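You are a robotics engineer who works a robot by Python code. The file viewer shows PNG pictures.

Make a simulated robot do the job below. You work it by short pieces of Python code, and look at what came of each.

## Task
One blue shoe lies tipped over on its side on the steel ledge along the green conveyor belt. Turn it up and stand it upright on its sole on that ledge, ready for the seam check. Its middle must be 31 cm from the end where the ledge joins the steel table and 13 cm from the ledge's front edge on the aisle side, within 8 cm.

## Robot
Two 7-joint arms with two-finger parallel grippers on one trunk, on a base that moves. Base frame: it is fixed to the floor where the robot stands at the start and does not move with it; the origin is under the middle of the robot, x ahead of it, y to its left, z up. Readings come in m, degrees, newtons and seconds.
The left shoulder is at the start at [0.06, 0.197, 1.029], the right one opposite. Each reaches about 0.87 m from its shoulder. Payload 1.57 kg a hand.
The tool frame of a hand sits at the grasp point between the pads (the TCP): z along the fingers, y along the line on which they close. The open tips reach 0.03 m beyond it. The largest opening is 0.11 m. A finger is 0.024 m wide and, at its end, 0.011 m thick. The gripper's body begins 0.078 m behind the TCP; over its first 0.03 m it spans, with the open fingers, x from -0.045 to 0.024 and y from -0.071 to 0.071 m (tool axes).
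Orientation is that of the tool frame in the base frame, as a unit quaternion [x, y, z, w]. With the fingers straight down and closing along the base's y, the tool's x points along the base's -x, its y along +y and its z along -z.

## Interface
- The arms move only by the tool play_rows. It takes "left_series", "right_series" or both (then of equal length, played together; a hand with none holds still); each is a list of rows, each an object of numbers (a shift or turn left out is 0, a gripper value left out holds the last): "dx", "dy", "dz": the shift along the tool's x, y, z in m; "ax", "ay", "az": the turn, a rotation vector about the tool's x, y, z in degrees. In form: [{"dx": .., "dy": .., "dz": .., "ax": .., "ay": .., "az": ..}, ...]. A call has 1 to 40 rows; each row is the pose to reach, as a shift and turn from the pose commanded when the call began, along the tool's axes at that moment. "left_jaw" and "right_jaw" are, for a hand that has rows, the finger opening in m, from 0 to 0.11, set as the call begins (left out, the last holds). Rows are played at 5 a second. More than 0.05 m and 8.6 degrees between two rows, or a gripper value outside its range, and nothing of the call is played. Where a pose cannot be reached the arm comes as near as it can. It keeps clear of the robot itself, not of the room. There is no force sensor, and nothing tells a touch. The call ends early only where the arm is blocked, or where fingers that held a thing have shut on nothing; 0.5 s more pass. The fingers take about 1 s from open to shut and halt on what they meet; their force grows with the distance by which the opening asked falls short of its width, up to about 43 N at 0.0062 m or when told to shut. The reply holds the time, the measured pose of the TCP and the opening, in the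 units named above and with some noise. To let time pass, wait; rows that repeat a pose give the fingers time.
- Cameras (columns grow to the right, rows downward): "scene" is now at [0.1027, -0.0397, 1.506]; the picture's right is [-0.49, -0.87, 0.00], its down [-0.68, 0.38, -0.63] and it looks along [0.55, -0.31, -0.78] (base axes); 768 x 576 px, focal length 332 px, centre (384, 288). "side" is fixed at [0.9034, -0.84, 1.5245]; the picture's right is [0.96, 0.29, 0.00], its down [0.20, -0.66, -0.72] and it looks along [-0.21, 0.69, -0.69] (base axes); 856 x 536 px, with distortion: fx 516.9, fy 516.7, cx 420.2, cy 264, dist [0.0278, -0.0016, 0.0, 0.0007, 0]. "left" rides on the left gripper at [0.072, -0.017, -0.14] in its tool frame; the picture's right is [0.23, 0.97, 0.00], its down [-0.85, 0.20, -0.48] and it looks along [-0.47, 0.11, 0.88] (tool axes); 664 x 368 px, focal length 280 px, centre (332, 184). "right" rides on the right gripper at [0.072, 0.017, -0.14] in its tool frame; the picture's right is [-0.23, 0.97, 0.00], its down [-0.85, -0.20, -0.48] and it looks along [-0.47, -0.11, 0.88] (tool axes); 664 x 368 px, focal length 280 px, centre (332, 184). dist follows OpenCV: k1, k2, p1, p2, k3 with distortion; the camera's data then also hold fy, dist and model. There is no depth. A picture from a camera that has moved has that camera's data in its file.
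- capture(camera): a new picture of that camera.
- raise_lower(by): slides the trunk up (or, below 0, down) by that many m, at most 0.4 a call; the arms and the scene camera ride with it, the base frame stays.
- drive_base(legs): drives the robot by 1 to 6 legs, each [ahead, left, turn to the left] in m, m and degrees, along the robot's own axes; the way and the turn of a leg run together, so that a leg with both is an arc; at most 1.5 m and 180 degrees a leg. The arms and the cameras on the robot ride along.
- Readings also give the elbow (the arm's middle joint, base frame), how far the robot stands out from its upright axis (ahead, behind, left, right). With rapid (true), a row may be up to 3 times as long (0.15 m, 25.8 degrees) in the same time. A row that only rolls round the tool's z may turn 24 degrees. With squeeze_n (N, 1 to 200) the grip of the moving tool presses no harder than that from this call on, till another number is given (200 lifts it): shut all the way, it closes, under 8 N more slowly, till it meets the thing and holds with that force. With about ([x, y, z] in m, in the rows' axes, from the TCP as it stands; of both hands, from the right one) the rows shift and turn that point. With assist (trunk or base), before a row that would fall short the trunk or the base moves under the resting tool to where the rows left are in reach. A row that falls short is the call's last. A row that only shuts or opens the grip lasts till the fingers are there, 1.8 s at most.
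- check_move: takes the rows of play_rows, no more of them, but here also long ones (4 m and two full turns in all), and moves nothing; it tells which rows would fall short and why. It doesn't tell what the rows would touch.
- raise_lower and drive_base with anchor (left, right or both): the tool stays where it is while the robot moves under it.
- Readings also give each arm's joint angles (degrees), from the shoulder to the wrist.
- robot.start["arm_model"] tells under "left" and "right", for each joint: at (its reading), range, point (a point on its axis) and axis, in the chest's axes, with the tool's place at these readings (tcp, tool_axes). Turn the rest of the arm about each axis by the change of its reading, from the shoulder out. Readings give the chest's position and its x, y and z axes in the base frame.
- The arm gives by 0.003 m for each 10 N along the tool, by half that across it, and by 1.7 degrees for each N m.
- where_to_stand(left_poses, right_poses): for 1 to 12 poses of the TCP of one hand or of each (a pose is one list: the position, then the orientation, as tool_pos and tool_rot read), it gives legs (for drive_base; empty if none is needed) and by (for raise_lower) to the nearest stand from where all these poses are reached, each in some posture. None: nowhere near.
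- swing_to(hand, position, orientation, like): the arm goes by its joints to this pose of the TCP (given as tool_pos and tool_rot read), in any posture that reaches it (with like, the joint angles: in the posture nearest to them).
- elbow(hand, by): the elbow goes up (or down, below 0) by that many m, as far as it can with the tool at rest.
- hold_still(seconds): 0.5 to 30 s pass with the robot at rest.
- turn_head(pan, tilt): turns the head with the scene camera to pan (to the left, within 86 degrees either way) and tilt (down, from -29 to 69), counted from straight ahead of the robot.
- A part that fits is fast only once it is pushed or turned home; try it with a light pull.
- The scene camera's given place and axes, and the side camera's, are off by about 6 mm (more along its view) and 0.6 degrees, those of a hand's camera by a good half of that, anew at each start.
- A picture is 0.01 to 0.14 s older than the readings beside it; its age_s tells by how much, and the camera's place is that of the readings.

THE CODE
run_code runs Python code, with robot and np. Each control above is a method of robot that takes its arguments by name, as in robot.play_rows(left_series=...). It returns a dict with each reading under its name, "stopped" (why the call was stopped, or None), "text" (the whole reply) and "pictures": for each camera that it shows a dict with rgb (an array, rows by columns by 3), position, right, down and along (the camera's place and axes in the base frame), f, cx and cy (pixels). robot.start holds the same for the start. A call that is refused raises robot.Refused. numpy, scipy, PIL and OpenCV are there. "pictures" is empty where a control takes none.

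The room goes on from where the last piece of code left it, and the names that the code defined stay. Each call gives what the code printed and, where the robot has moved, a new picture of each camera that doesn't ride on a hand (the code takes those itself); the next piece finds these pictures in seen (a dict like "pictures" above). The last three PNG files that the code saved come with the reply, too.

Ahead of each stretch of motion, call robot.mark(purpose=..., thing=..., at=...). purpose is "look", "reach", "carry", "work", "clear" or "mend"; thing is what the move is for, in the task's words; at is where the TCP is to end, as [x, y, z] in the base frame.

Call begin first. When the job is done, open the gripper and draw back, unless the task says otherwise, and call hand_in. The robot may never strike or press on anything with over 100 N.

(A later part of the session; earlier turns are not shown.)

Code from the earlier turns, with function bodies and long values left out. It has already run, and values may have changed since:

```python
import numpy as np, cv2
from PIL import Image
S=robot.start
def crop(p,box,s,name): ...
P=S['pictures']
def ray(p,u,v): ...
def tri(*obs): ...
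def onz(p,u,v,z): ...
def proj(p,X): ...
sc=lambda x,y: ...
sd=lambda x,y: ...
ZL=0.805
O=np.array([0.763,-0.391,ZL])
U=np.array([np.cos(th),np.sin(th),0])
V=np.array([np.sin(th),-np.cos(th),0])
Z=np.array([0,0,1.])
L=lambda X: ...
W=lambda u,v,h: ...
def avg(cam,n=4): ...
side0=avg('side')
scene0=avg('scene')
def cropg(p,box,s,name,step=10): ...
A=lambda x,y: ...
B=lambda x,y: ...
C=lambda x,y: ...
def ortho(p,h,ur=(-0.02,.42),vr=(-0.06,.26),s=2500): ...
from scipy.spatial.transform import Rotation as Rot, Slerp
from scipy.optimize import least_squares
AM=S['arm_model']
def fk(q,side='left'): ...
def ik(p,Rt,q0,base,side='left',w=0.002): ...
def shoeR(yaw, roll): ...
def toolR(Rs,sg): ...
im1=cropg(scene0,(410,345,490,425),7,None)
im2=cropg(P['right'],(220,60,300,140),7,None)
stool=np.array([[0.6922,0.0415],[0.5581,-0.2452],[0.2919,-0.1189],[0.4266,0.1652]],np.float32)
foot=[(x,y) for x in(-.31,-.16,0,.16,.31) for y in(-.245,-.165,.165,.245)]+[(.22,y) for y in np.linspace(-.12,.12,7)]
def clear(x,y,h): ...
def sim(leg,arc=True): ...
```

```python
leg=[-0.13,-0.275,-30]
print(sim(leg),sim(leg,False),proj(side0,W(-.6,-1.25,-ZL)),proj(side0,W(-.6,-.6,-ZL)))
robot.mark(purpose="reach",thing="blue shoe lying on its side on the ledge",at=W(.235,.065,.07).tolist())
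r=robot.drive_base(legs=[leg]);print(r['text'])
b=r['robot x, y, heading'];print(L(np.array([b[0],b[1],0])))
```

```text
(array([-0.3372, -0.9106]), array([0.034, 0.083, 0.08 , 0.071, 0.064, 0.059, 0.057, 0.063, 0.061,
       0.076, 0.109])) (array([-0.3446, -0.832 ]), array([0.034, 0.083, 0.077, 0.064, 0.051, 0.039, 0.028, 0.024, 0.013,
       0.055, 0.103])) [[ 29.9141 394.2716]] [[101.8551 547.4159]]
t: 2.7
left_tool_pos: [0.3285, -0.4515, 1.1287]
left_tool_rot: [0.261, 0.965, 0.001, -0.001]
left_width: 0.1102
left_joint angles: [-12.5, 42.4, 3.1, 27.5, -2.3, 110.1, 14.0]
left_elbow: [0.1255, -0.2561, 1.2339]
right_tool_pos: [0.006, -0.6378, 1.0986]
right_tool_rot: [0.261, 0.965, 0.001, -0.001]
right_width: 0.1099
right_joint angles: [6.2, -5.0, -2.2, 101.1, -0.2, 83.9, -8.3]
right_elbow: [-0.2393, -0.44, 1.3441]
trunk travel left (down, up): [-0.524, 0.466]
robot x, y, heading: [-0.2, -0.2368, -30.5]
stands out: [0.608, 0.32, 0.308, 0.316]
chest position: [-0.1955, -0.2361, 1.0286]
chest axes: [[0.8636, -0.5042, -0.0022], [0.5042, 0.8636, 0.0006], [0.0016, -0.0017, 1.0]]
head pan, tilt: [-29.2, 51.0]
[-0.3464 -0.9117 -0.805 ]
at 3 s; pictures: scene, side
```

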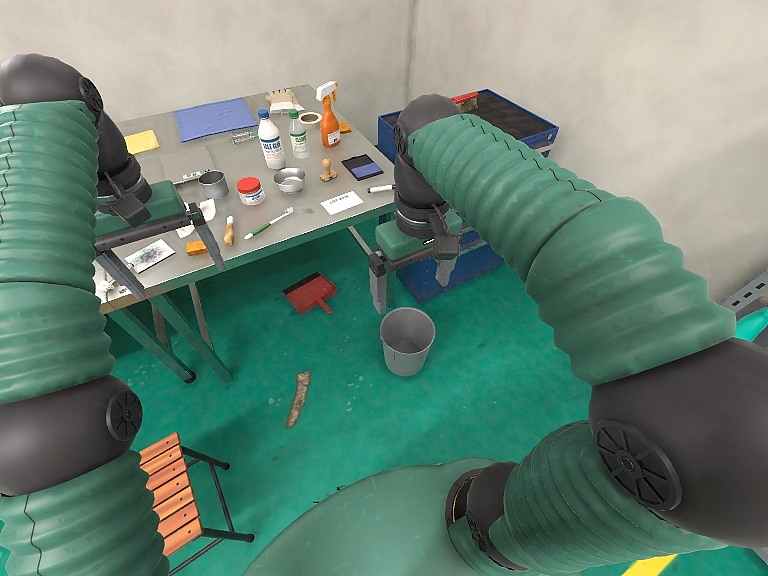

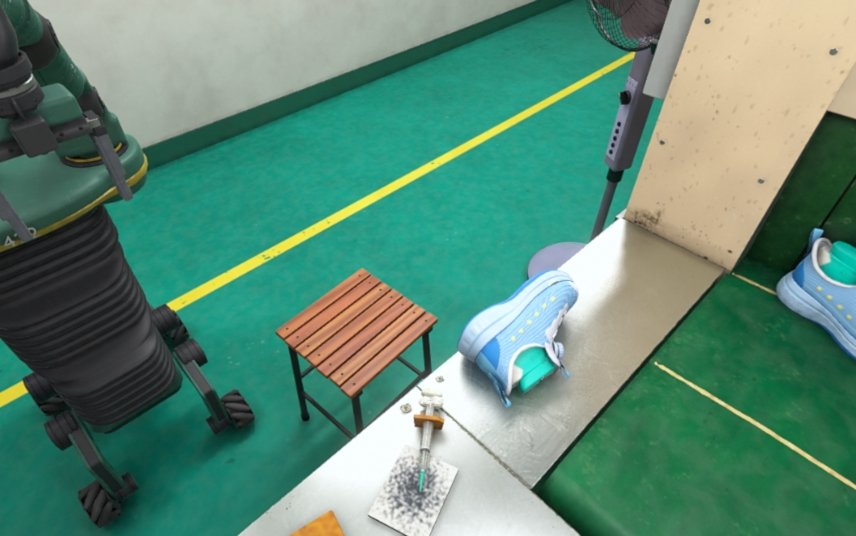

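```python
s1=seen['side'];c1=seen['scene']
print('FL wheel',L(onz(s1,237,410,.07)),L(onz(s1,253,410,.07)),'FR',L(onz(s1,100,505,.07)))
print('pivot',L(onz(s1,205,355,.2)))
print('bucket',L(tri((c1,407,330),(P['right'],146/2,93/2))[0]),[L(onz(c1,x,y,.28)) for x,y in[(379,331),(386,347),(385,315),(435,330)]])
print('stool',L(onz(c1,177,432,.455)),L(onz(c1,203,534,.455)),L(onz(c1,250,538,0)),L(onz(c1,226,466,0)))
print('leg',L(onz(c1,228,380,0)))
d=(W(-.33,-.34,0)-[b[0],b[1],0])[:2];h=np.radians(b[2])
leg=[float(d@[np.cos(h),np.sin(h)]),float(d@[-np.sin(h),np.cos(h)]),0];print(leg)
```

```text
FL wheel [-0.1443 -0.6716 -0.735 ] [-0.1083 -0.637  -0.735 ] FR [-0.553  -0.6687 -0.735 ]
pivot [-0.1357 -0.8219 -0.605 ]
bucket [-0.8366 -0.2091 -0.5136] [array([-0.7354, -0.1452, -0.525 ]), array([-0.7233, -0.227 , -0.525 ]), array([-0.7989, -0.0858, -0.525 ]), array([-0.9478, -0.2597, -0.525 ])]
stool [ 0.0162 -0.2493 -0.35  ] [-0.0038 -0.5446 -0.35  ] [ 0.0148 -0.5268 -0.805 ] [ 0.0359 -0.2457 -0.805 ]
leg [-0.0579  0.1234 -0.805 ]
[0.571485628247817, 0.022353914500932257, 0]
at 3 s; pictures: none, as the robot has not moved
```

```python
r=robot.drive_base(legs=[leg]);print(r['stopped'],r['robot x, y, heading'])
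robot.mark(purpose="look",thing="blue shoe on the ledge",at=list(r['left_tool_pos']))
r=robot.turn_head(pan=48,tilt=48);print(r['text'])
b=r['robot x, y, heading'];print(L(np.array([b[0],b[1],0])))
pl=robot.capture(camera='left')['pictures']['left'];Image.fromarray(pl['rgb']).resize((1328,736),Image.LANCZOS).save('a.png')
```

```text
None [0.3089, -0.5048, -30.1]
t: 8.0
left_tool_pos: [0.8354, -0.7183, 1.1285]
left_tool_rot: [0.26, 0.966, 0.001, -0.001]
left_width: 0.1102
left_joint angles: [-12.5, 42.4, 3.1, 27.6, -2.3, 110.0, 14.0]
left_elbow: [0.6327, -0.5254, 1.2345]
right_tool_pos: [0.5137, -0.9054, 1.0994]
right_tool_rot: [0.26, 0.965, 0.0, 0.0]
right_width: 0.1099
right_joint angles: [6.2, -5.0, -2.2, 101.2, -0.2, 83.8, -8.3]
right_elbow: [0.2682, -0.7107, 1.3434]
trunk travel left (down, up): [-0.524, 0.466]
robot x, y, heading: [0.3086, -0.5047, -30.1]
stands out: [0.608, 0.319, 0.309, 0.316]
chest position: [0.3109, -0.5041, 1.0286]
chest axes: [[0.8652, -0.5014, -0.002], [0.5014, 0.8652, 0.0005], [0.0015, -0.0015, 1.0]]
head pan, tilt: [48.1, 48.0]
[-0.3251 -0.3372 -0.805 ]
at 8 s; pictures: scene, side, a.png
```

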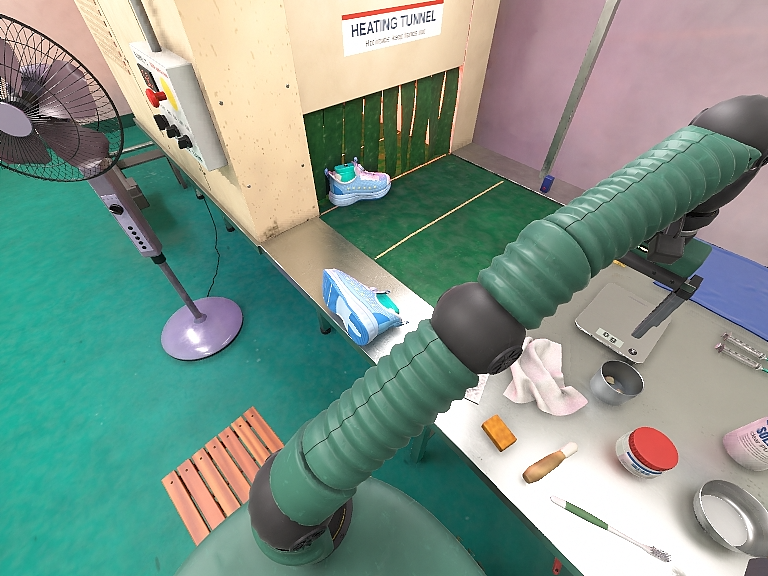

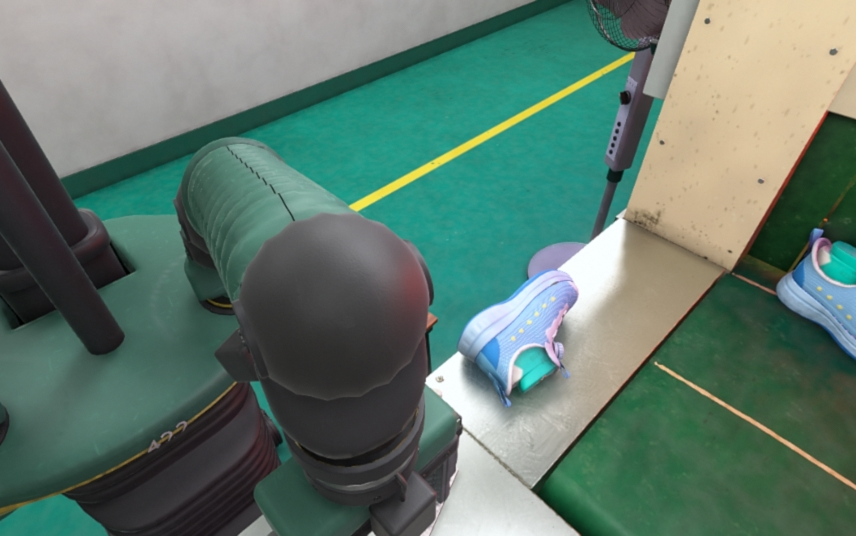

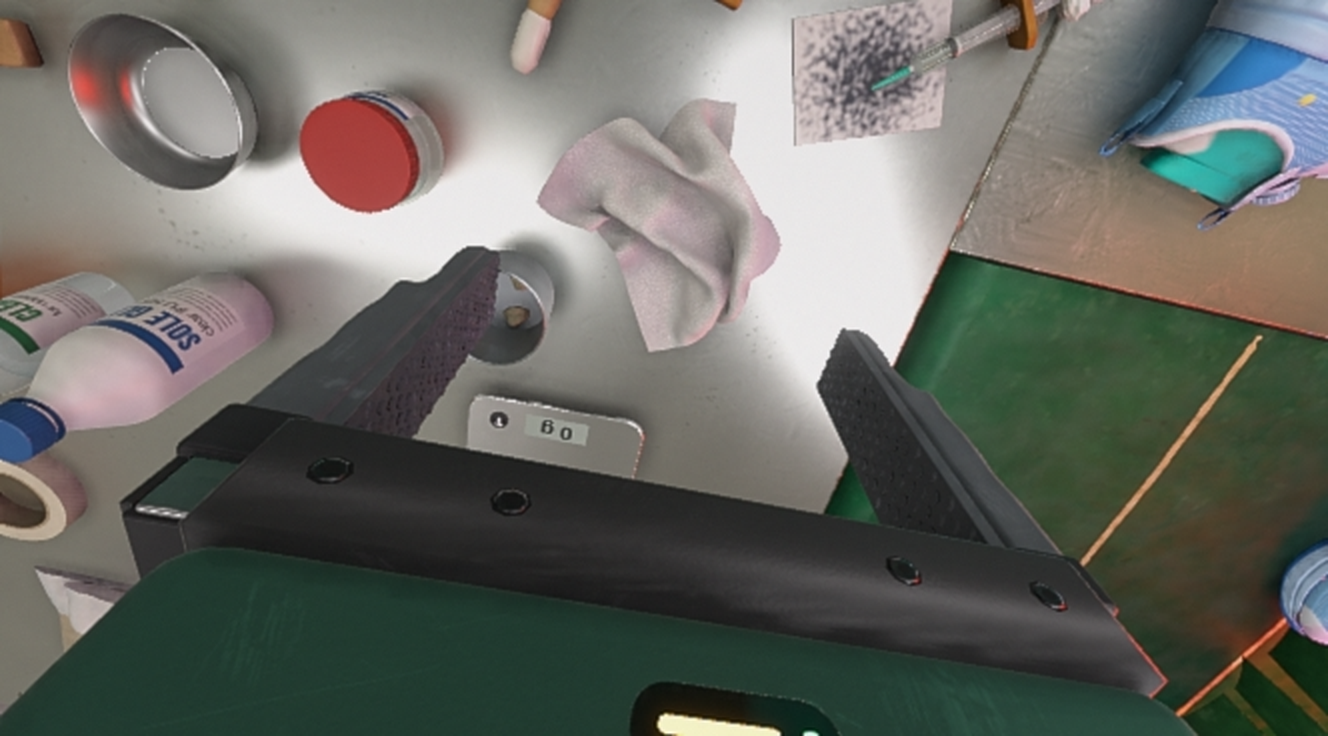

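```python
scene2=avg('scene');left2=avg('left',2)
cropg(scene2,(305,255,415,360),9,'a.png');cropg(scene2,(315,145,405,215),10,'b.png');cropg(left2,(535,0,664,130),7,'c.png');
print(L(scene2['position']),L(left2['position']))
```

```text
[-0.2632 -0.2488  0.7053] [-0.2633  0.1548  0.4647]
at 8 s; pictures: a.png, b.png, c.png
```

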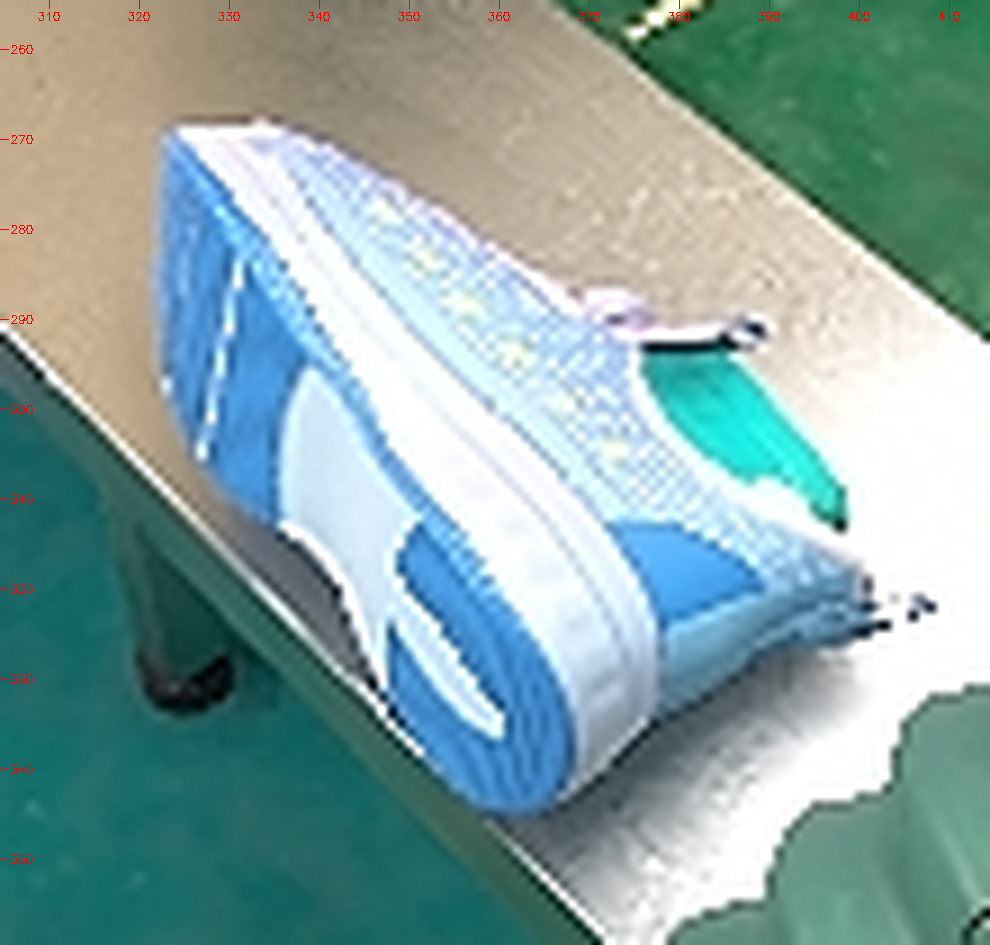

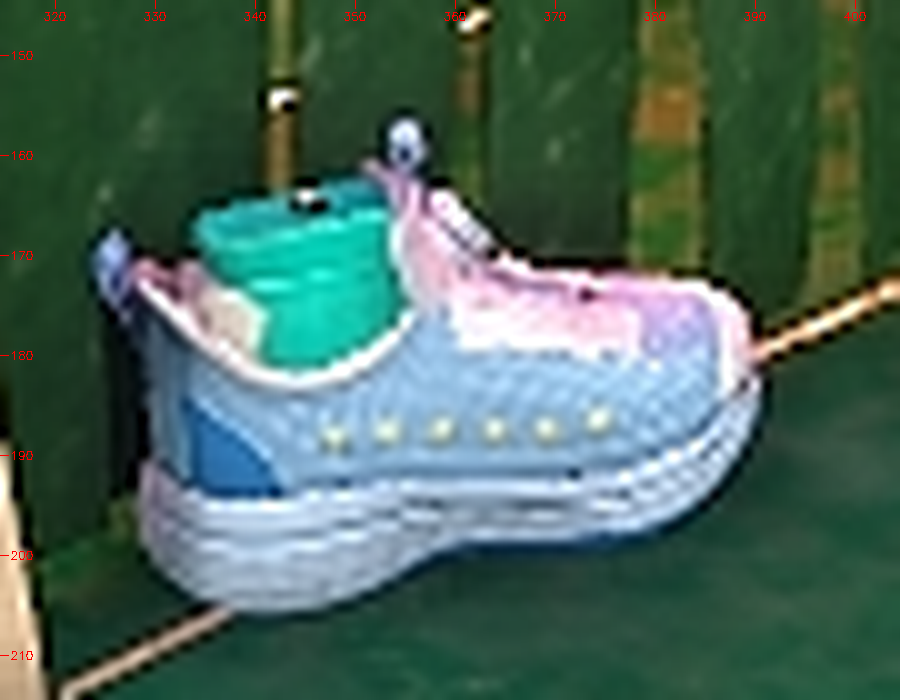

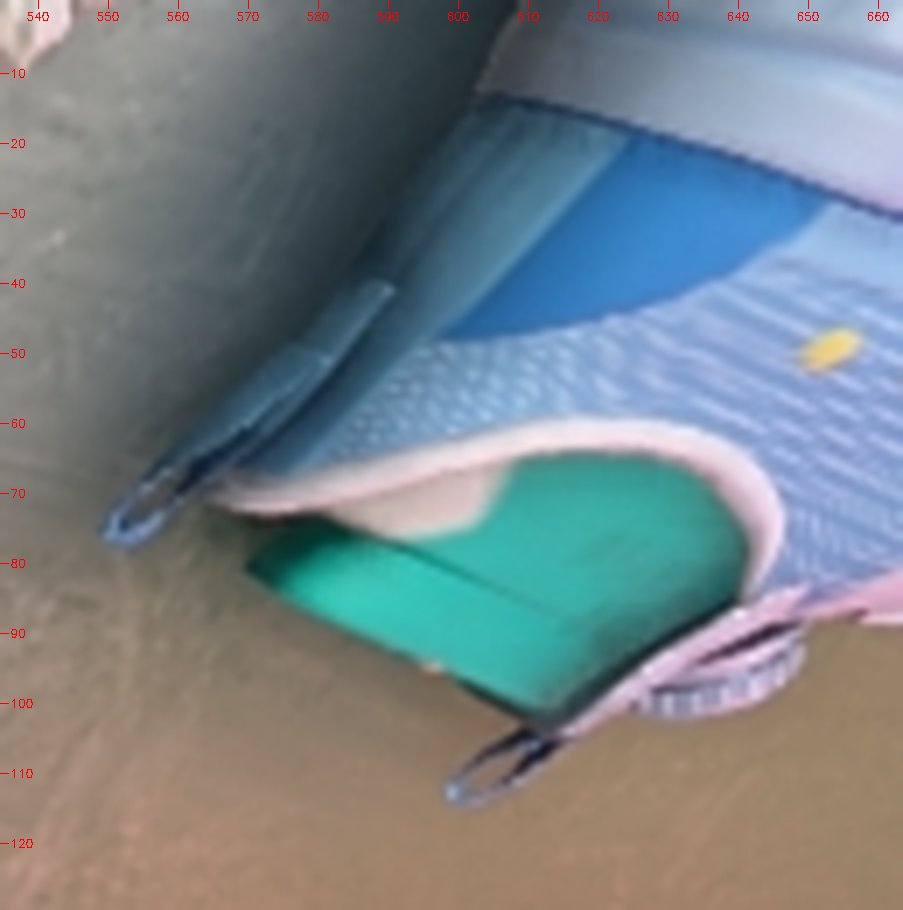

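```python
D=lambda x,y:(scene2,305+x/9-.5,255+y/9-.5)
E=lambda x,y:(scene2,315+x/10-.5,145+y/10-.5)
F=lambda x,y:(left2,535+x/7-.5,0+y/7-.5)
K={}
def T(n,*o):
    X,e=tri(*o);K[n]=X;print(n,L(X),np.round(e,4))
T('slot end',C(1197,768),D(500,738))
T('groove top',C(850,626),D(243,260))
T('groove low',C(847,818),D(201,460))
T('heelpad top',C(1080,676),D(420,520))
T('slot front top',C(1067,735),D(397,570))
T('slot front low',C(1068,772),D(387,620))
T('fore low',C(942,803),D(280,525))
T('fore top',C(940,655),D(312,368))
for i,(a,d) in enumerate(zip([(478,585),(534,530),(590,470),(642,412),(695,357),(757,308)],[(613,452),(566,402),(517,353),(470,306),(426,260),(385,212)])):T('dot%d'%i,A(*a),D(*d))
T('dot0 l',A(478,585),F(830,350))
T('heel tab',A(440,1055),C(1298,625),F(115,535),D(930,603))
T('tongue tab',A(855,850),C(1075,570),F(455,795),D(760,328))
T('dial',A(812,668),F(725,690),D(612,300))
T('belt line',(side0,655.5,363),C(807,527),D(628,38),(left2,1259/2,338/2))
T('corner',sc(1058,186),sd(393,866),(left2,948/2,251/2))
print('upright')
T('u heel tab',B(412,100),C(70,183),E(115,237))
T('u tongue tab',C(196,40),E(405,125))
for i,(a,d) in enumerate(zip([(268,268),(296,256),(324,243),(352,231),(380,218),(404,204)],[(335,436),(388,431),(441,429),(494,430),(546,429),(598,421)])):T('udot%d'%i,C(*a),E(*d))
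T('udot0 s',B(415,516),E(335,436))
sp=np.array([K[n] for n in['slot end','groove top','groove low','heelpad top','slot front top','slot front low','fore low','fore top']])
c0=sp.mean(0);n=np.linalg.svd(sp-c0)[2][2];n*=np.sign(n@V)
print(L(c0),n@U,n@V,n[2],'yaw',np.degrees(np.arctan2(-n@U,n@V)),'roll',90-np.degrees(np.arcsin(n[2])),(sp-c0)@n)
for k in K: print(k,round((K[k]-c0)@n,4),end='; ')
```

```text
slot end [0.0991 0.0011 0.0473] [0.0007 0.0007]
groove top [0.2403 0.0287 0.0983] [0.0008 0.0008]
groove low [0.2579 0.0127 0.007 ] [0.0011 0.0011]
heelpad top [0.1452 0.0145 0.0847] [0.0006 0.0006]
slot front top [0.1542 0.0111 0.0564] [0.001 0.001]
slot front low [0.1546 0.006  0.0395] [0. 0.]
fore low [0.2142 0.0112 0.0179] [0.0014 0.0014]
fore top [0.2042 0.024  0.0874] [0.0007 0.0007]
dot0 [0.1394 0.0759 0.0678] [0.0004 0.0004]
dot1 [0.159  0.076  0.0712] [0.0008 0.0008]
dot2 [0.1794 0.0754 0.0751] [0.0007 0.0007]
dot3 [0.1988 0.0746 0.0793] [0.0007 0.0007]
dot4 [0.2181 0.0744 0.0832] [0.0006 0.0006]
dot5 [0.2391 0.0761 0.0857] [0.0004 0.0004]
dot0 l [0.126  0.084  0.0847] [0.0011 0.0011]
heel tab [0.0672 0.1335 0.0195] [0.002  0.0021 0.0044 0.0026]
tongue tab [0.1732 0.1659 0.0239] [0.002  0.0009 0.0037 0.0028]
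dial [0.2039 0.1327 0.0335] [0.0039 0.0039 0.0026]
belt line [ 0.3245  0.244  -0.0073] [0.0012 0.0023 0.004  0.0053]
corner [ 0.0003  0.2321 -0.0006] [0.0039 0.0026 0.0052]
upright
u heel tab [0.6579 0.3136 0.1358] [0.001  0.0016 0.0016]
u tongue tab [0.6271 0.4187 0.1528] [0.0002 0.0002]
udot0 [0.6096 0.3648 0.0614] [0. 0.]
udot1 [0.603  0.3836 0.058 ] [0.0006 0.0006]
udot2 [0.5951 0.4015 0.0553] [0.0004 0.0004]
udot3 [0.5868 0.4192 0.0518] [0. 0.]
udot4 [0.5774 0.436  0.0498] [0.0002 0.0002]
udot5 [0.5716 0.4561 0.0473] [0.0001 0.0001]
udot0 s [0.6101 0.365  0.0617] [0.0005 0.0005]
[0.1837 0.0137 0.0548] -0.12277606187736605 0.9728048967716961 -0.1964094484664511 yaw 7.1931721449914505 roll 101.32707141951961 [-0.0003 -0.0008 -0.0007 -0.0003  0.0008 -0.0009  0.0011  0.0011]
slot end -0.0003; groove top -0.0008; groove low -0.0007; heelpad top -0.0003; slot front top 0.0008; slot front low -0.0009; fore low 0.0011; fore top 0.0011; dot0 0.0634; dot1 0.0604; dot2 0.0566; dot3 0.0526; dot4 0.0492; dot5 0.0479; dot0 l 0.0696; heel tab 0.1378; tongue tab 0.1554; dial 0.1175; belt line 0.219; corner 0.2459; u heel tab 0.2177; u tongue tab 0.3203; udot0 0.288; udot1 0.3078; udot2 0.3267; udot3 0.3456; udot4 0.3635; udot5 0.3842; udot0 s 0.288;
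at 8 s; pictures: none, as the robot has not moved
```

```python
ns=n.copy()
ball=(K['groove top']+K['groove low'])/2
Xs=ball-K['slot end'];Xs-=ns*(Xs@ns);Xs/=np.linalg.norm(Xs);Ys=np.cross(ns,Xs)
RS=np.c_[Xs,Ys,ns];OS=K['slot end']-0.02*Xs
SL=lambda X:(X-OS)@RS
print(Xs@U,Xs@V,Xs[2])
for k in K:
    if not k.startswith('u'):print(k,SL(K[k]))
def planeview(p,o,ea,eb,ar,br,s=3500):
    aa,bb=np.meshgrid(np.arange(ar[0],ar[1],1/s),np.arange(br[1],br[0],-1/s));X=o+aa[...,None]*ea+bb[...,None]*eb
    q=proj(p,X.reshape(-1,3)).reshape(*aa.shape,2).astype(np.float32)
    im=cv2.remap(p['rgb'],q[...,0],q[...,1],cv2.INTER_CUBIC)
    for a in np.arange(np.ceil(ar[0]/.02)*.02,ar[1],.02):
        x=int((a-ar[0])*s);cv2.line(im,(x,0),(x,im.shape[0]),(255,0,0),1);cv2.putText(im,'%.2f'%a,(x+2,12),0,.45,(255,0,0),1)
    for b_ in np.arange(np.ceil(br[0]/.02)*.02,br[1],.02):
        y=int((br[1]-b_)*s);cv2.line(im,(0,y),(im.shape[1],y),(255,0,0),1);cv2.putText(im,'%.2f'%b_,(2,y-2),0,.45,(255,0,0),1)
    return im
Image.fromarray(planeview(side0,OS,Xs,ns,(-.02,.29),(-.02,.17))).save('a.png')
Image.fromarray(np.vstack([planeview(p,OS,Xs,Ys,(-.02,.29),(-.07,.07)) for p in(scene0,scene2)])).save('b.png')
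```

```text
0.9906186821915984 0.1320935041726025 0.03501332101334416
slot end [ 0.02 -0.   -0.  ]
groove top [ 0.1654  0.0468 -0.0005]
groove low [ 0.1774 -0.0468 -0.0004]
heelpad top [ 0.0687  0.0365 -0.    ]
slot front top [0.0763 0.0075 0.0012]
slot front low [ 0.0754 -0.01   -0.0006]
fore low [ 0.1343 -0.0338  0.0014]
fore top [0.1285 0.0374 0.0014]
dot0 [0.0706 0.0319 0.0637]
dot1 [0.0901 0.0341 0.0607]
dot2 [0.1103 0.0366 0.0569]
dot3 [0.1297 0.0394 0.0529]
dot4 [0.1489 0.0421 0.0496]
dot5 [0.1699 0.0435 0.0482]
dot0 l [0.0589 0.0509 0.0699]
heel tab [ 0.005  -0.      0.1381]
tongue tab [0.1144 0.004  0.1557]
dial [0.1408 0.0053 0.1178]
belt line [ 0.2735 -0.0208  0.2193]
corner [-0.0491  0.003   0.2462]
at 8 s; pictures: a.png, b.png
```

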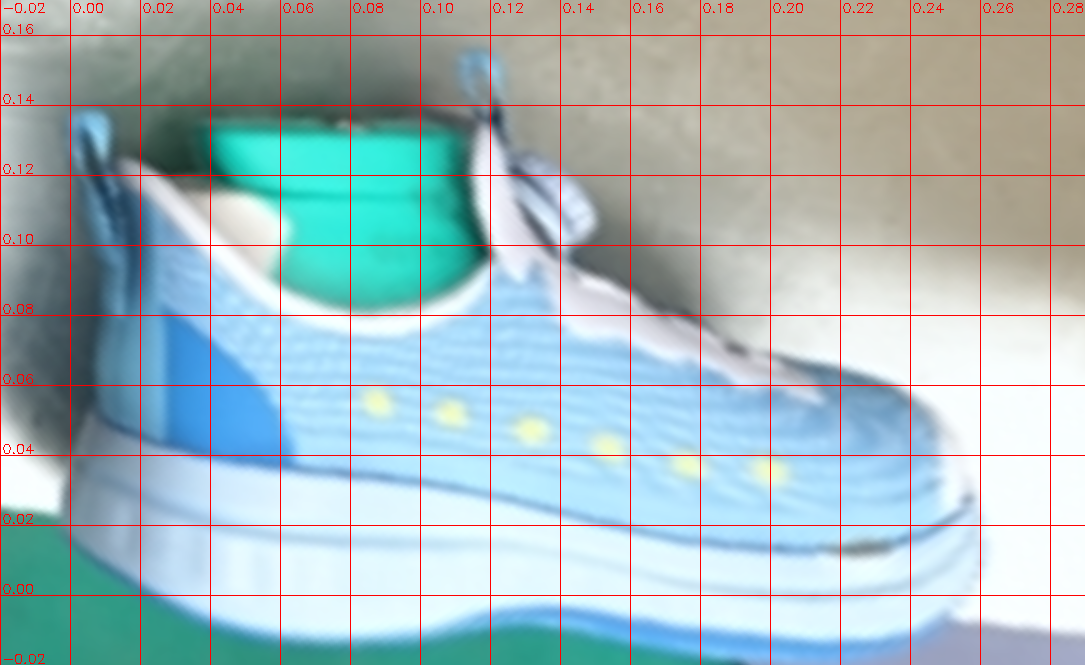

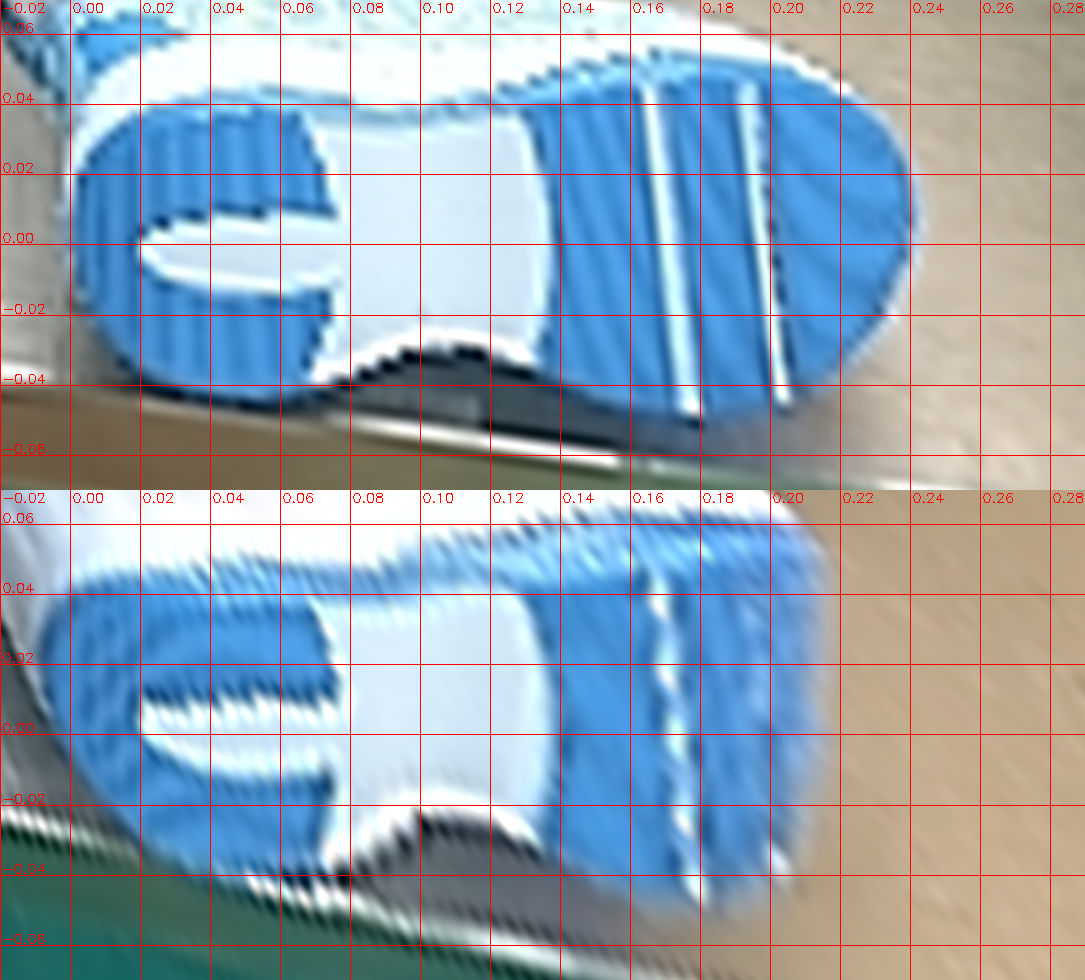

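```python
cmd={'p':np.array(r['left_tool_pos']),'R':Rot.from_quat(r['left_tool_rot']).as_matrix()}
def rows(poses):
    out=[]
    for p,R in poses:
        d=cmd['R'].T@(p-cmd['p']);a=Rot.from_matrix(cmd['R'].T@R).as_rotvec(degrees=True)
        out.append(dict(zip(['dx','dy','dz','ax','ay','az'],map(float,np.r_[d,a]))))
    return out
def timed(f,vmax=.042,wmax=7.5,ramp=2.5):
    ss=np.linspace(0,1,201);ps=[f(s) for s in ss]
    c=np.r_[0,np.cumsum([max(np.linalg.norm(b[0]-a[0])/vmax,np.degrees(Rot.from_matrix(a[1].T@b[1]).magnitude())/wmax,1e-9) for a,b in zip(ps,ps[1:])])]
    N=int(np.ceil(c[-1]+ramp));t=np.arange(N)+.5
    w=np.minimum(1,np.minimum(t,N-t)/ramp);w=np.cumsum(w)/w.sum()
    return [f(s) for s in np.interp(w*c[-1],c,ss)]
def bez(P_,s):
    P_=[np.array(p,float) for p in P_]
    while len(P_)>1:P_=[a+(b-a)*s for a,b in zip(P_,P_[1:])]
    return P_[0]
def slerp(Ra,Rb,s):return Ra@Rot.from_rotvec(Rot.from_matrix(Ra.T@Rb).as_rotvec()*s).as_matrix()
def play(poses,**k):
    global r
    r=robot.play_rows(left_series=rows(poses),**k)
    pm=np.array(r['left_tool_pos']);Rm=Rot.from_quat(r['left_tool_rot']).as_matrix()
    if r['stopped']: print(r['text']);cmd.update(p=pm,R=Rm)
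    else: cmd.update(p=poses[-1][0],R=poses[-1][1])
    print('stopped',r['stopped'],'t',r['t'],'tcp',L(pm),'err',L(pm)-L(poses[-1][0]),Rot.from_matrix(poses[-1][1].T@Rm).as_rotvec(degrees=True),'w',r['left_width'],r['left_joint angles'])
    return r
Rg=toolR(RS,-1);gS=np.array([.168,.016,.045]);pg=OS+RS@gS
pre=pg+.10*Ys
p0,R0=cmd['p'].copy(),cmd['R'].copy()
app=timed(lambda s:(bez([p0,pre+.13*Ys,pre],s),slerp(R0,Rg,1-(1-s)**1.6)))
print(len(app))
def held(mid,yaw,roll):
    Rs=shoeR(yaw,roll);return mid+Rs@(gS-np.array([.125,0,0])),toolR(Rs,-1)
later=[(pg,Rg),(pg+.04*Z,Rg),held(W(.26,.07,.08),4,65),held(W(.31,.13,.02),0,25)]
later.append((later[-1][0]-.1*later[-1][1][:,2]+.06*U,later[-1][1]))
print(robot.check_move(left_series=rows(app+later))['text'])
```

```text
16
every row is in reach
at 8 s; pictures: scene, side
```

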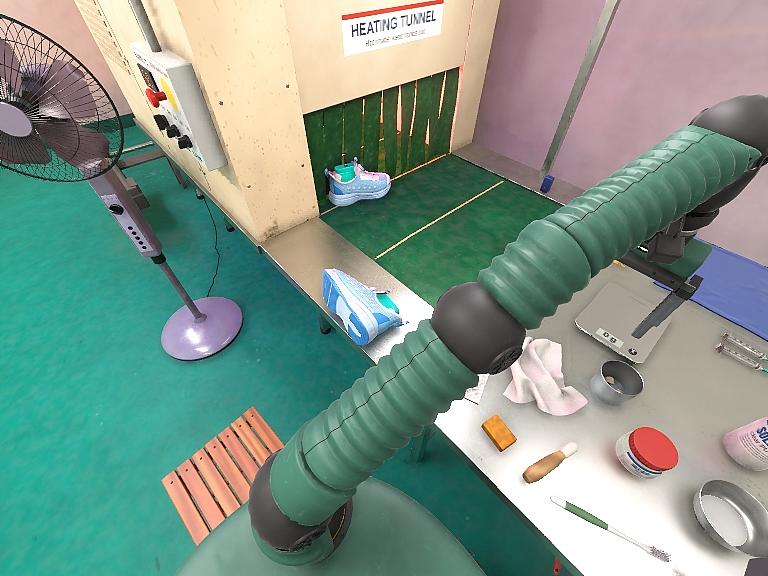

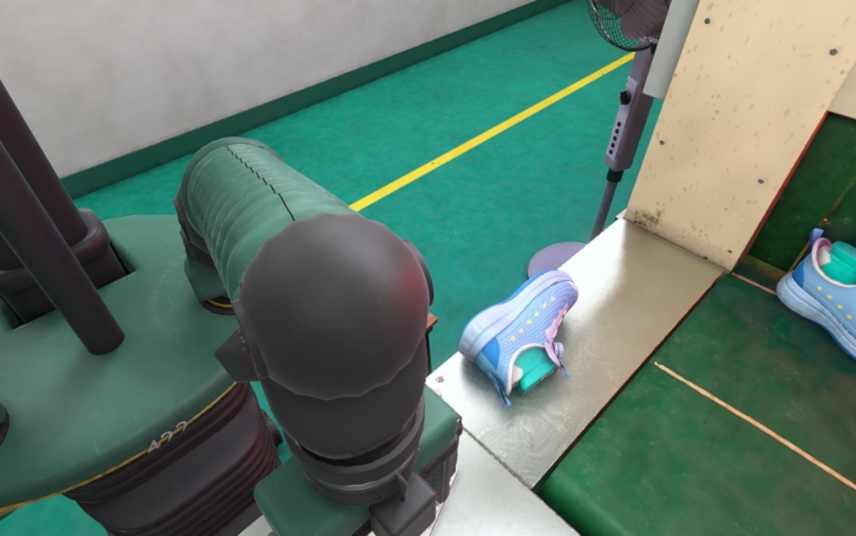

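```python
robot.mark(purpose="reach",thing="blue shoe lying on its side on the ledge",at=pg.tolist())
play(app)
left3=avg('left',2);Image.fromarray(left3['rgb']).resize((1328,736),Image.LANCZOS).save('a.png')
Image.fromarray(planeview(left3,OS,Xs,ns,(-.02,.29),(-.02,.17))).save('b.png');print(SL(left3['position']))
```

```text
stopped None t 12.5 tcp [0.2335 0.084  0.1593] err [ 0.0003 -0.0026  0.002 ] [-0.0711 -0.0508  0.085 ] w 0.1102 [28.3, 40.6, -21.9, 65.5, 3.9, 81.3, 36.2]
[0.0957 0.2589 0.0585]
at 13 s; pictures: scene, side, a.png, b.png
```

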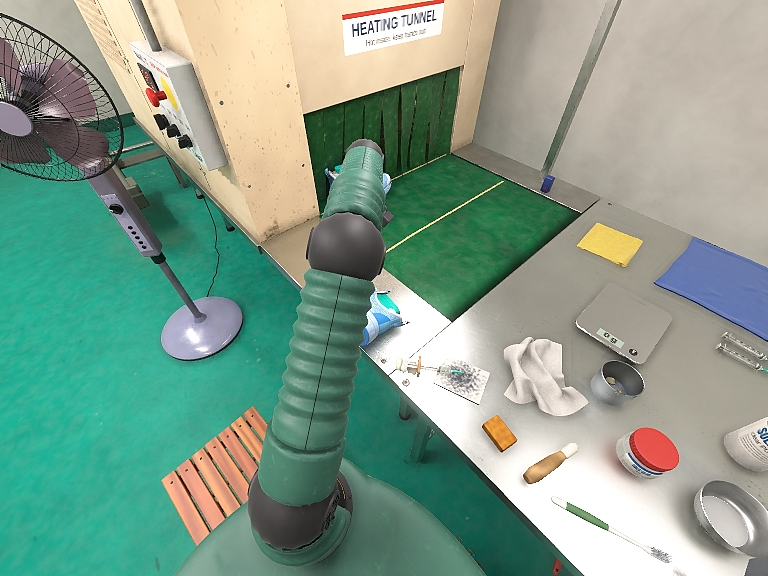

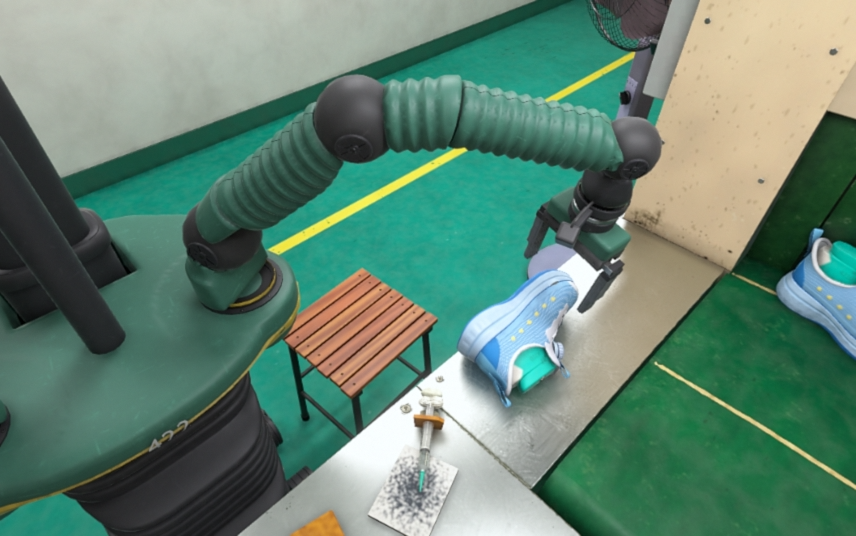

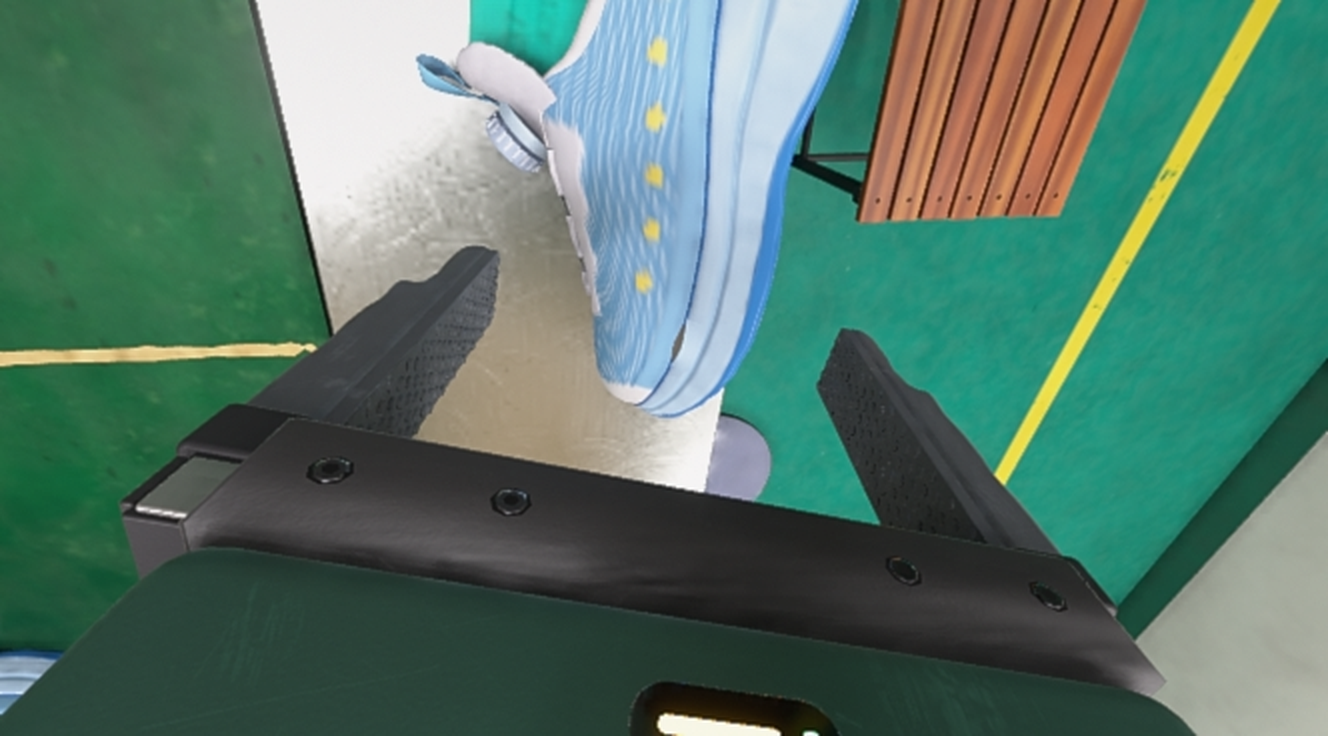

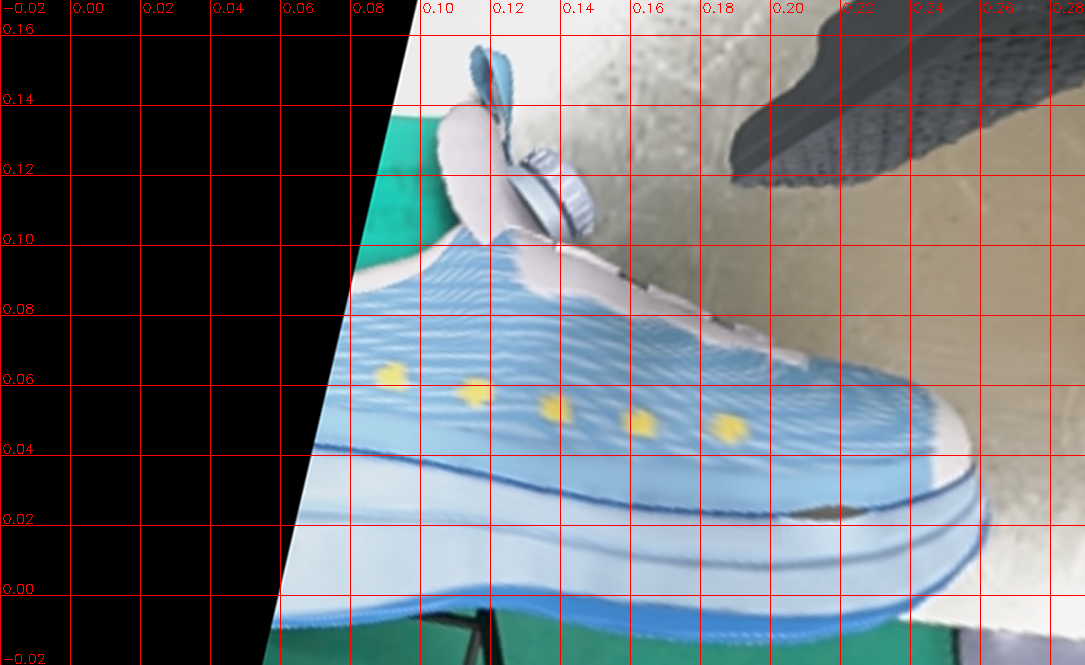

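```python
import time
outl=np.array([(0,0),(.004,.022),(.02,.037),(.05,.041),(.165,.05),(.195,.048),(.22,.04),(.243,.026),(.256,.008),(.248,-.012),(.225,-.032),(.2,-.044),(.175,-.048),(.055,-.044),(.025,-.04),(.006,-.023)])
spring=lambda x:np.maximum(x-.17,0)**2*2.5
dspring=lambda x:np.maximum(x-.17,0)*5
SP=np.c_[outl,spring(outl[:,0])]
up_=outl[:9];lo_=np.r_[outl[:1],outl[:7:-1]]
def simrel(cases,Tm=1.2,Tt=2.0,dt=1.5e-4):
    n_=len(cases);m=.7;I=m*np.array([.0015,.005,.0046])
    com=np.array([c.get('com',(.113,.002,.055)) for c in cases]);mf=np.array([c['mf'] for c in cases]);ml=np.array([c['ml'] for c in cases])
    R=Rot.from_rotvec([[np.radians(c['phi']),0,0] for c in cases]).as_matrix()
    FP=np.array([[(c.get('gx',.168)+a,c.get('tip',-.014)+d,0) for a in(-.011,.011) for d in(0,.02,.04,.055)] for c in cases])
    z0=-np.einsum('nij,kj->nki',R,SP)[...,2].min(1);t0=np.c_[0*z0,0*z0,z0]
    FW=np.einsum('nij,nkj->nki',R,FP)+t0[:,None];x=np.einsum('nij,nj->ni',R,com)+t0;x0=x.copy()
    CP=np.array([c['path'] for c in cases],float);v=np.zeros((n_,3));w=np.zeros((n_,3));rs=SP[None]-com[:,None]
    wmax=np.zeros(n_);last=np.zeros(n_);touch=np.zeros(n_,bool)
    def cf(pen,nr,vr,mu):
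        vn=(vr*nr).sum(-1);N=np.maximum(2e4*pen-60*vn,0)*(pen>0);vt=vr-vn[...,None]*nr
        return N[...,None]*(nr-mu[:,None,None]*vt/np.sqrt((vt*vt).sum(-1,keepdims=True)+.003**2))
    for k in range(int(Tt/dt)):
        t=np.clip((k*dt-.15)/Tm,0,1);s=t*t*(3-2*t);ds=6*t*(1-t)/Tm
        off=2*s*(1-s)*CP[:,0]+s*s*CP[:,1];vf=((2-4*s)*CP[:,0]+2*s*CP[:,1])*ds
        r1=rs@R.transpose(0,2,1);F1=cf(-(r1[...,2]+x[:,2:]),Z,v[:,None]+np.cross(w[:,None],r1),ml)
        r2=FW+(off-x)[:,None];q=r2@R+com[:,None]
        ins=(q[...,0]<.256)&(q[...,1]<np.interp(q[...,0],*up_.T))&(q[...,1]>np.interp(q[...,0],*lo_.T))
        pen=q[...,2]-spring(q[...,0]);pen=pen*ins*(pen<.002)
        nl=np.stack([-dspring(q[...,0]),0*pen,0*pen+1],-1);nl/=np.linalg.norm(nl,axis=-1,keepdims=True)
        F2=cf(pen,nl@R.transpose(0,2,1),(v-vf)[:,None]+np.cross(w[:,None],r2),mf)
        v+=dt*((F1.sum(1)+F2.sum(1))/m-9.81*Z);tq=np.cross(r1,F1).sum(1)+np.cross(r2,F2).sum(1)
        w+=dt*np.einsum('nij,nj->ni',R,np.einsum('nji,nj->ni',R,tq)/I);x+=dt*v;R=Rot.from_rotvec(w*dt).as_matrix()@R
        touch=(pen>0).any(1);last=np.where(touch,np.degrees(np.arccos(R[:,2,2].clip(-1,1))),last)
    return [(np.round((x[i]-x0[i])[:2]*1000),round(np.degrees(np.arctan2(R[i,1,0],R[i,0,0]))),round(last[i]),round(np.degrees(np.arccos(min(1,R[i,2,2])))),'STUCK' if touch[i] else '') for i in range(n_)]
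paths={'back rising':[(0,.045,.022),(0,.09,.044)],'back level':[(0,.045,0),(0,.09,0)],'back arc':[(0,.035,.025),(0,.09,.018)],'toe level':[(.065,0,0),(.13,0,0)],'diag level':[(.05,.025,0),(.1,.05,0)],'diag arc':[(.03,.025,.016),(.1,.06,.008)],'diag rise':[(.03,.03,.018),(.085,.075,.025)]}
cases=[dict(n=k,path=p,phi=23,mf=a,ml=b_) for k,p in paths.items() for a,b_ in[(1,1),(1,.6),(1.5,.8),(1.2,.4),(2,.7)]]
t_=time.time();res=simrel(cases);print(time.time()-t_)
for c,o in zip(cases,res):print(c['n'],c['mf'],c['ml'],*o)
```

```text
4.9207634925842285
back rising 1 1 [ 34. -43.] 20 57 163 
back rising 1 0.6 [ 51. -15.] 33 59 170 
back rising 1.5 0.8 [-8. 62.] 32 26 26 STUCK
back rising 1.2 0.4 [-10.  64.] 32 25 25 STUCK
back rising 2 0.7 [-9. 66.] 30 25 25 STUCK
back level 1 1 [-1. 40.] 13 9 9 STUCK
back level 1 0.6 [-2. 41.] 15 9 9 STUCK
back level 1.5 0.8 [ 5. 50.] 18 13 13 STUCK
back level 1.2 0.4 [17. 57.] 21 19 19 STUCK
back level 2 0.7 [16. 58.] 22 19 19 STUCK
back arc 1 1 [ 28. -47.] 15 47 161 
back arc 1 0.6 [ 33. -35.] 19 49 171 
back arc 1.5 0.8 [ 2. 61.] 30 22 22 STUCK
back arc 1.2 0.4 [ 2. 60.] 29 22 22 STUCK
back arc 2 0.7 [ 1. 65.] 29 22 22 STUCK
toe level 1 1 [ 9. 20.] -5 2 0 
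toe level 1 0.6 [17. 16.] -10 1 0 
toe level 1.5 0.8 [30. 21.] -13 0 0 
toe level 1.2 0.4 [95. 24.] -29 19 19 STUCK
toe level 2 0.7 [96. 34.] -35 20 20 STUCK
diag level 1 1 [ 7. 30.] 1 0 0 
diag level 1 0.6 [32. 36.] -1 2 2 STUCK
diag level 1.5 0.8 [52. 34.] -2 12 12 STUCK
diag level 1.2 0.4 [74. 49.] -12 18 18 STUCK
diag level 2 0.7 [79. 53.] -12 19 19 STUCK
diag arc 1 1 [ 5. 29.] 1 3 0 
diag arc 1 0.6 [ 80. -49.] 2 37 176 
diag arc 1.5 0.8 [97. 50.] 9 24 24 STUCK
diag arc 1.2 0.4 [97. 50.] 8 24 24 STUCK
diag arc 2 0.7 [97. 51.] 8 23 23 STUCK
diag rise 1 1 [ 1. 28.] -1 18 0 
diag rise 1 0.6 [ 78. -44.] 10 55 176 
diag rise 1.5 0.8 [76. 62.] 13 24 24 STUCK
diag rise 1.2 0.4 [76. 63.] 12 24 24 STUCK
diag rise 2 0.7 [76. 65.] 11 24 24 STUCK
at 13 s; pictures: none, as the robot has not moved
```

```python
from scipy.spatial import ConvexHull
HE=ConvexHull(np.r_[SP,np.c_[outl,0*outl[:,0]+.035]]).equations
HE=np.unique(HE.round(5),axis=0);HE=HE[HE[:,2]<.5];print(len(HE))
def simrel(cases,Tm=1.5,Tt=2.1,dt=1e-4):
    n_=len(cases);m=.7;I=m*np.array([.0015,.005,.0046])
    com=np.array([c.get('com',(.113,.002,.055)) for c in cases]);mf=np.array([c['mf'] for c in cases]);ml=np.array([c['ml'] for c in cases])
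    R=Rot.from_rotvec([[np.radians(c['phi']),0,0] for c in cases]).as_matrix()
    FP=np.array([[(c.get('gx',.168)+a,c.get('tip',-.014)+d,0) for a in(-.011,.011) for d in(0,.012,.025,.04,.055)] for c in cases])
    z0=-np.einsum('nij,kj->nki',R,SP)[...,2].min(1);t0=np.c_[0*z0,0*z0,z0]
    FW=np.einsum('nij,nkj->nki',R,FP)+t0[:,None];x=np.einsum('nij,nj->ni',R,com)+t0;x0=x.copy()
    CP=np.array([c['path'] for c in cases],float);v=np.zeros((n_,3));w=np.zeros((n_,3));rs=SP[None]-com[:,None]
    last=np.zeros(n_);mx=np.zeros(n_);st1=np.zeros(rs.shape);st2=np.zeros(FP.shape)
    def cf(pen,nr,vr,mu,st):
        vn=(vr*nr).sum(-1);N=np.maximum(2e4*pen-60*vn,0)*(pen>0);vt=vr-vn[...,None]*nr
        st-=2e4*vt*dt;st-=(st*nr).sum(-1,keepdims=True)*nr;lim=(mu[:,None]*N)[...,None]
        st*=np.minimum(1,lim/(np.linalg.norm(st,axis=-1,keepdims=True)+1e-12));ft=st-40*vt
        ft*=np.minimum(1,lim/(np.linalg.norm(ft,axis=-1,keepdims=True)+1e-12))
        return N[...,None]*nr+ft
    for k in range(int(Tt/dt)):
        t=np.clip((k*dt-.15)/Tm,0,1);s=t*t*(3-2*t);ds=6*t*(1-t)/Tm
        off=2*s*(1-s)*CP[:,0]+s*s*CP[:,1];vf=((2-4*s)*CP[:,0]+2*s*CP[:,1])*ds
        r1=rs@R.transpose(0,2,1);F1=cf(-(r1[...,2]+x[:,2:]),Z,v[:,None]+np.cross(w[:,None],r1),ml,st1)
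        r2=FW+(off-x)[:,None];q=r2@R+com[:,None]
        dd=q@HE[:,:3].T+HE[:,3];j=dd.argmax(-1);pen=-dd.max(-1);nl=-HE[j,:3]
        F2=cf(pen,nl@R.transpose(0,2,1),(v-vf)[:,None]+np.cross(w[:,None],r2),mf,st2)
        v+=dt*((F1.sum(1)+F2.sum(1))/m-9.81*Z);tq=np.cross(r1,F1).sum(1)+np.cross(r2,F2).sum(1)
        w+=dt*np.einsum('nij,nj->ni',R,np.einsum('nji,nj->ni',R,tq)/I);x+=dt*v;R=Rot.from_rotvec(w*dt).as_matrix()@R
        tl=np.degrees(np.arccos(R[:,2,2].clip(-1,1)));touch=(pen>0).any(1);last=np.where(touch,tl,last);mx=np.maximum(mx,tl)
    return [(np.round((x[i]-x0[i])[:2]*1000),round(np.degrees(np.arctan2(R[i,1,0],R[i,0,0]))),round(last[i]),round(mx[i]),'STUCK' if touch[i] else '') for i in range(n_)]
paths={'toe level':[(.065,0,0),(.13,0,0)],'toe+':[(.065,.008,0),(.13,.025,0)],'toe arc':[(.06,.008,.006),(.13,.025,-.002)],'back-toe':[(.03,.02,.012),(.13,.025,-.002)],'back rising':[(0,.045,.022),(0,.09,.044)]}
fr=[(1,1),(1,.6),(1.5,.8),(1,.4),(2,.7)]
cases=[dict(n=k,path=p,phi=ph,mf=a,ml=b_) for ph in(23,29) for k,p in paths.items() for a,b_ in fr]
t_=time.time();res=simrel(cases,dt=2.5e-4);print(time.time()-t_)
for c,o in zip(cases,res):print(c['phi'],c['n'],c['mf'],c['ml'],*o)
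```

```text
25
4.791800260543823
23 toe level 1 1 [ 7. 19.] -5 1 23 
23 toe level 1 0.6 [17. 16.] -10 1 23 
23 toe level 1.5 0.8 [59. 18.] -16 6 23 STUCK
23 toe level 1 0.4 [82. 15.] -23 14 23 STUCK
23 toe level 2 0.7 [105.  34.] -34 23 23 STUCK
23 toe+ 1 1 [ 7. 21.] -4 1 23 
23 toe+ 1 0.6 [16. 22.] -7 0 23 
23 toe+ 1.5 0.8 [56. 32.] -10 3 23 STUCK
23 toe+ 1 0.4 [85. 28.] -16 14 23 STUCK
23 toe+ 2 0.7 [128.  26.] -1 23 23 STUCK
23 toe arc 1 1 [ 6. 21.] -5 3 23 
23 toe arc 1 0.6 [112.  25.] -6 20 23 STUCK
23 toe arc 1.5 0.8 [117.  27.] -6 20 23 STUCK
23 toe arc 1 0.4 [120.  27.] -6 21 23 STUCK
23 toe arc 2 0.7 [123.  31.] -7 22 23 STUCK
23 back-toe 1 1 [ 7. 21.] -4 0 23 
23 back-toe 1 0.6 [117.  28.] -7 20 24 STUCK
23 back-toe 1.5 0.8 [121.  30.] -7 21 24 STUCK
23 back-toe 1 0.4 [123.  30.] -7 21 24 STUCK
23 back-toe 2 0.7 [123.  31.] -7 22 24 STUCK
23 back rising 1 1 [ 26. -69.] 15 50 176 
23 back rising 1 0.6 [ 37. -33.] 31 54 176 
23 back rising 1.5 0.8 [67. -6.] 47 66 176 
23 back rising 1 0.4 [49. -5.] 30 64 176 
23 back rising 2 0.7 [-8. 67.] 30 25 25 STUCK
29 toe level 1 1 [ 9. 26.] -5 2 29 
29 toe level 1 0.6 [10. 23.] -7 2 29 
29 toe level 1.5 0.8 [12. 25.] -6 3 29 
29 toe level 1 0.4 [54. 18.] -14 8 29 STUCK
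29 toe level 2 0.7 [53. 25.] -12 9 29 STUCK
29 toe+ 1 1 [ 9. 28.] -4 1 29 
29 toe+ 1 0.6 [10. 28.] -4 0 29 
29 toe+ 1.5 0.8 [10. 28.] -4 1 29 
29 toe+ 1 0.4 [56. 30.] -8 8 29 STUCK
29 toe+ 2 0.7 [55. 36.] -7 7 29 STUCK
29 toe arc 1 1 [ 6. 29.] -2 0 29 
29 toe arc 1 0.6 [ 8. 28.] -3 0 29 
29 toe arc 1.5 0.8 [ 9. 28.] -3 1 29 
29 toe arc 1 0.4 [45. 32.] -6 0 29 STUCK
29 toe arc 2 0.7 [81. 31.] -12 17 33 STUCK
29 back-toe 1 1 [ 8. 27.] -4 1 29 
29 back-toe 1 0.6 [10. 26.] -5 2 29 
29 back-toe 1.5 0.8 [15. 29.] -5 2 29 
29 back-toe 1 0.4 [45. 29.] -8 1 29 STUCK
29 back-toe 2 0.7 [65. 44.] -9 6 36 STUCK
29 back rising 1 1 [ 2. 34.] -1 27 29 
29 back rising 1 0.6 [ 1. 41.] -1 28 29 
29 back rising 1.5 0.8 [ 12. -59.] 8 44 176 
29 back rising 1 0.4 [ 13. -67.] 2 42 176 
29 back rising 2 0.7 [ 15. -59.] 16 52 176
at 13 s; pictures: none, as the robot has not moved
```

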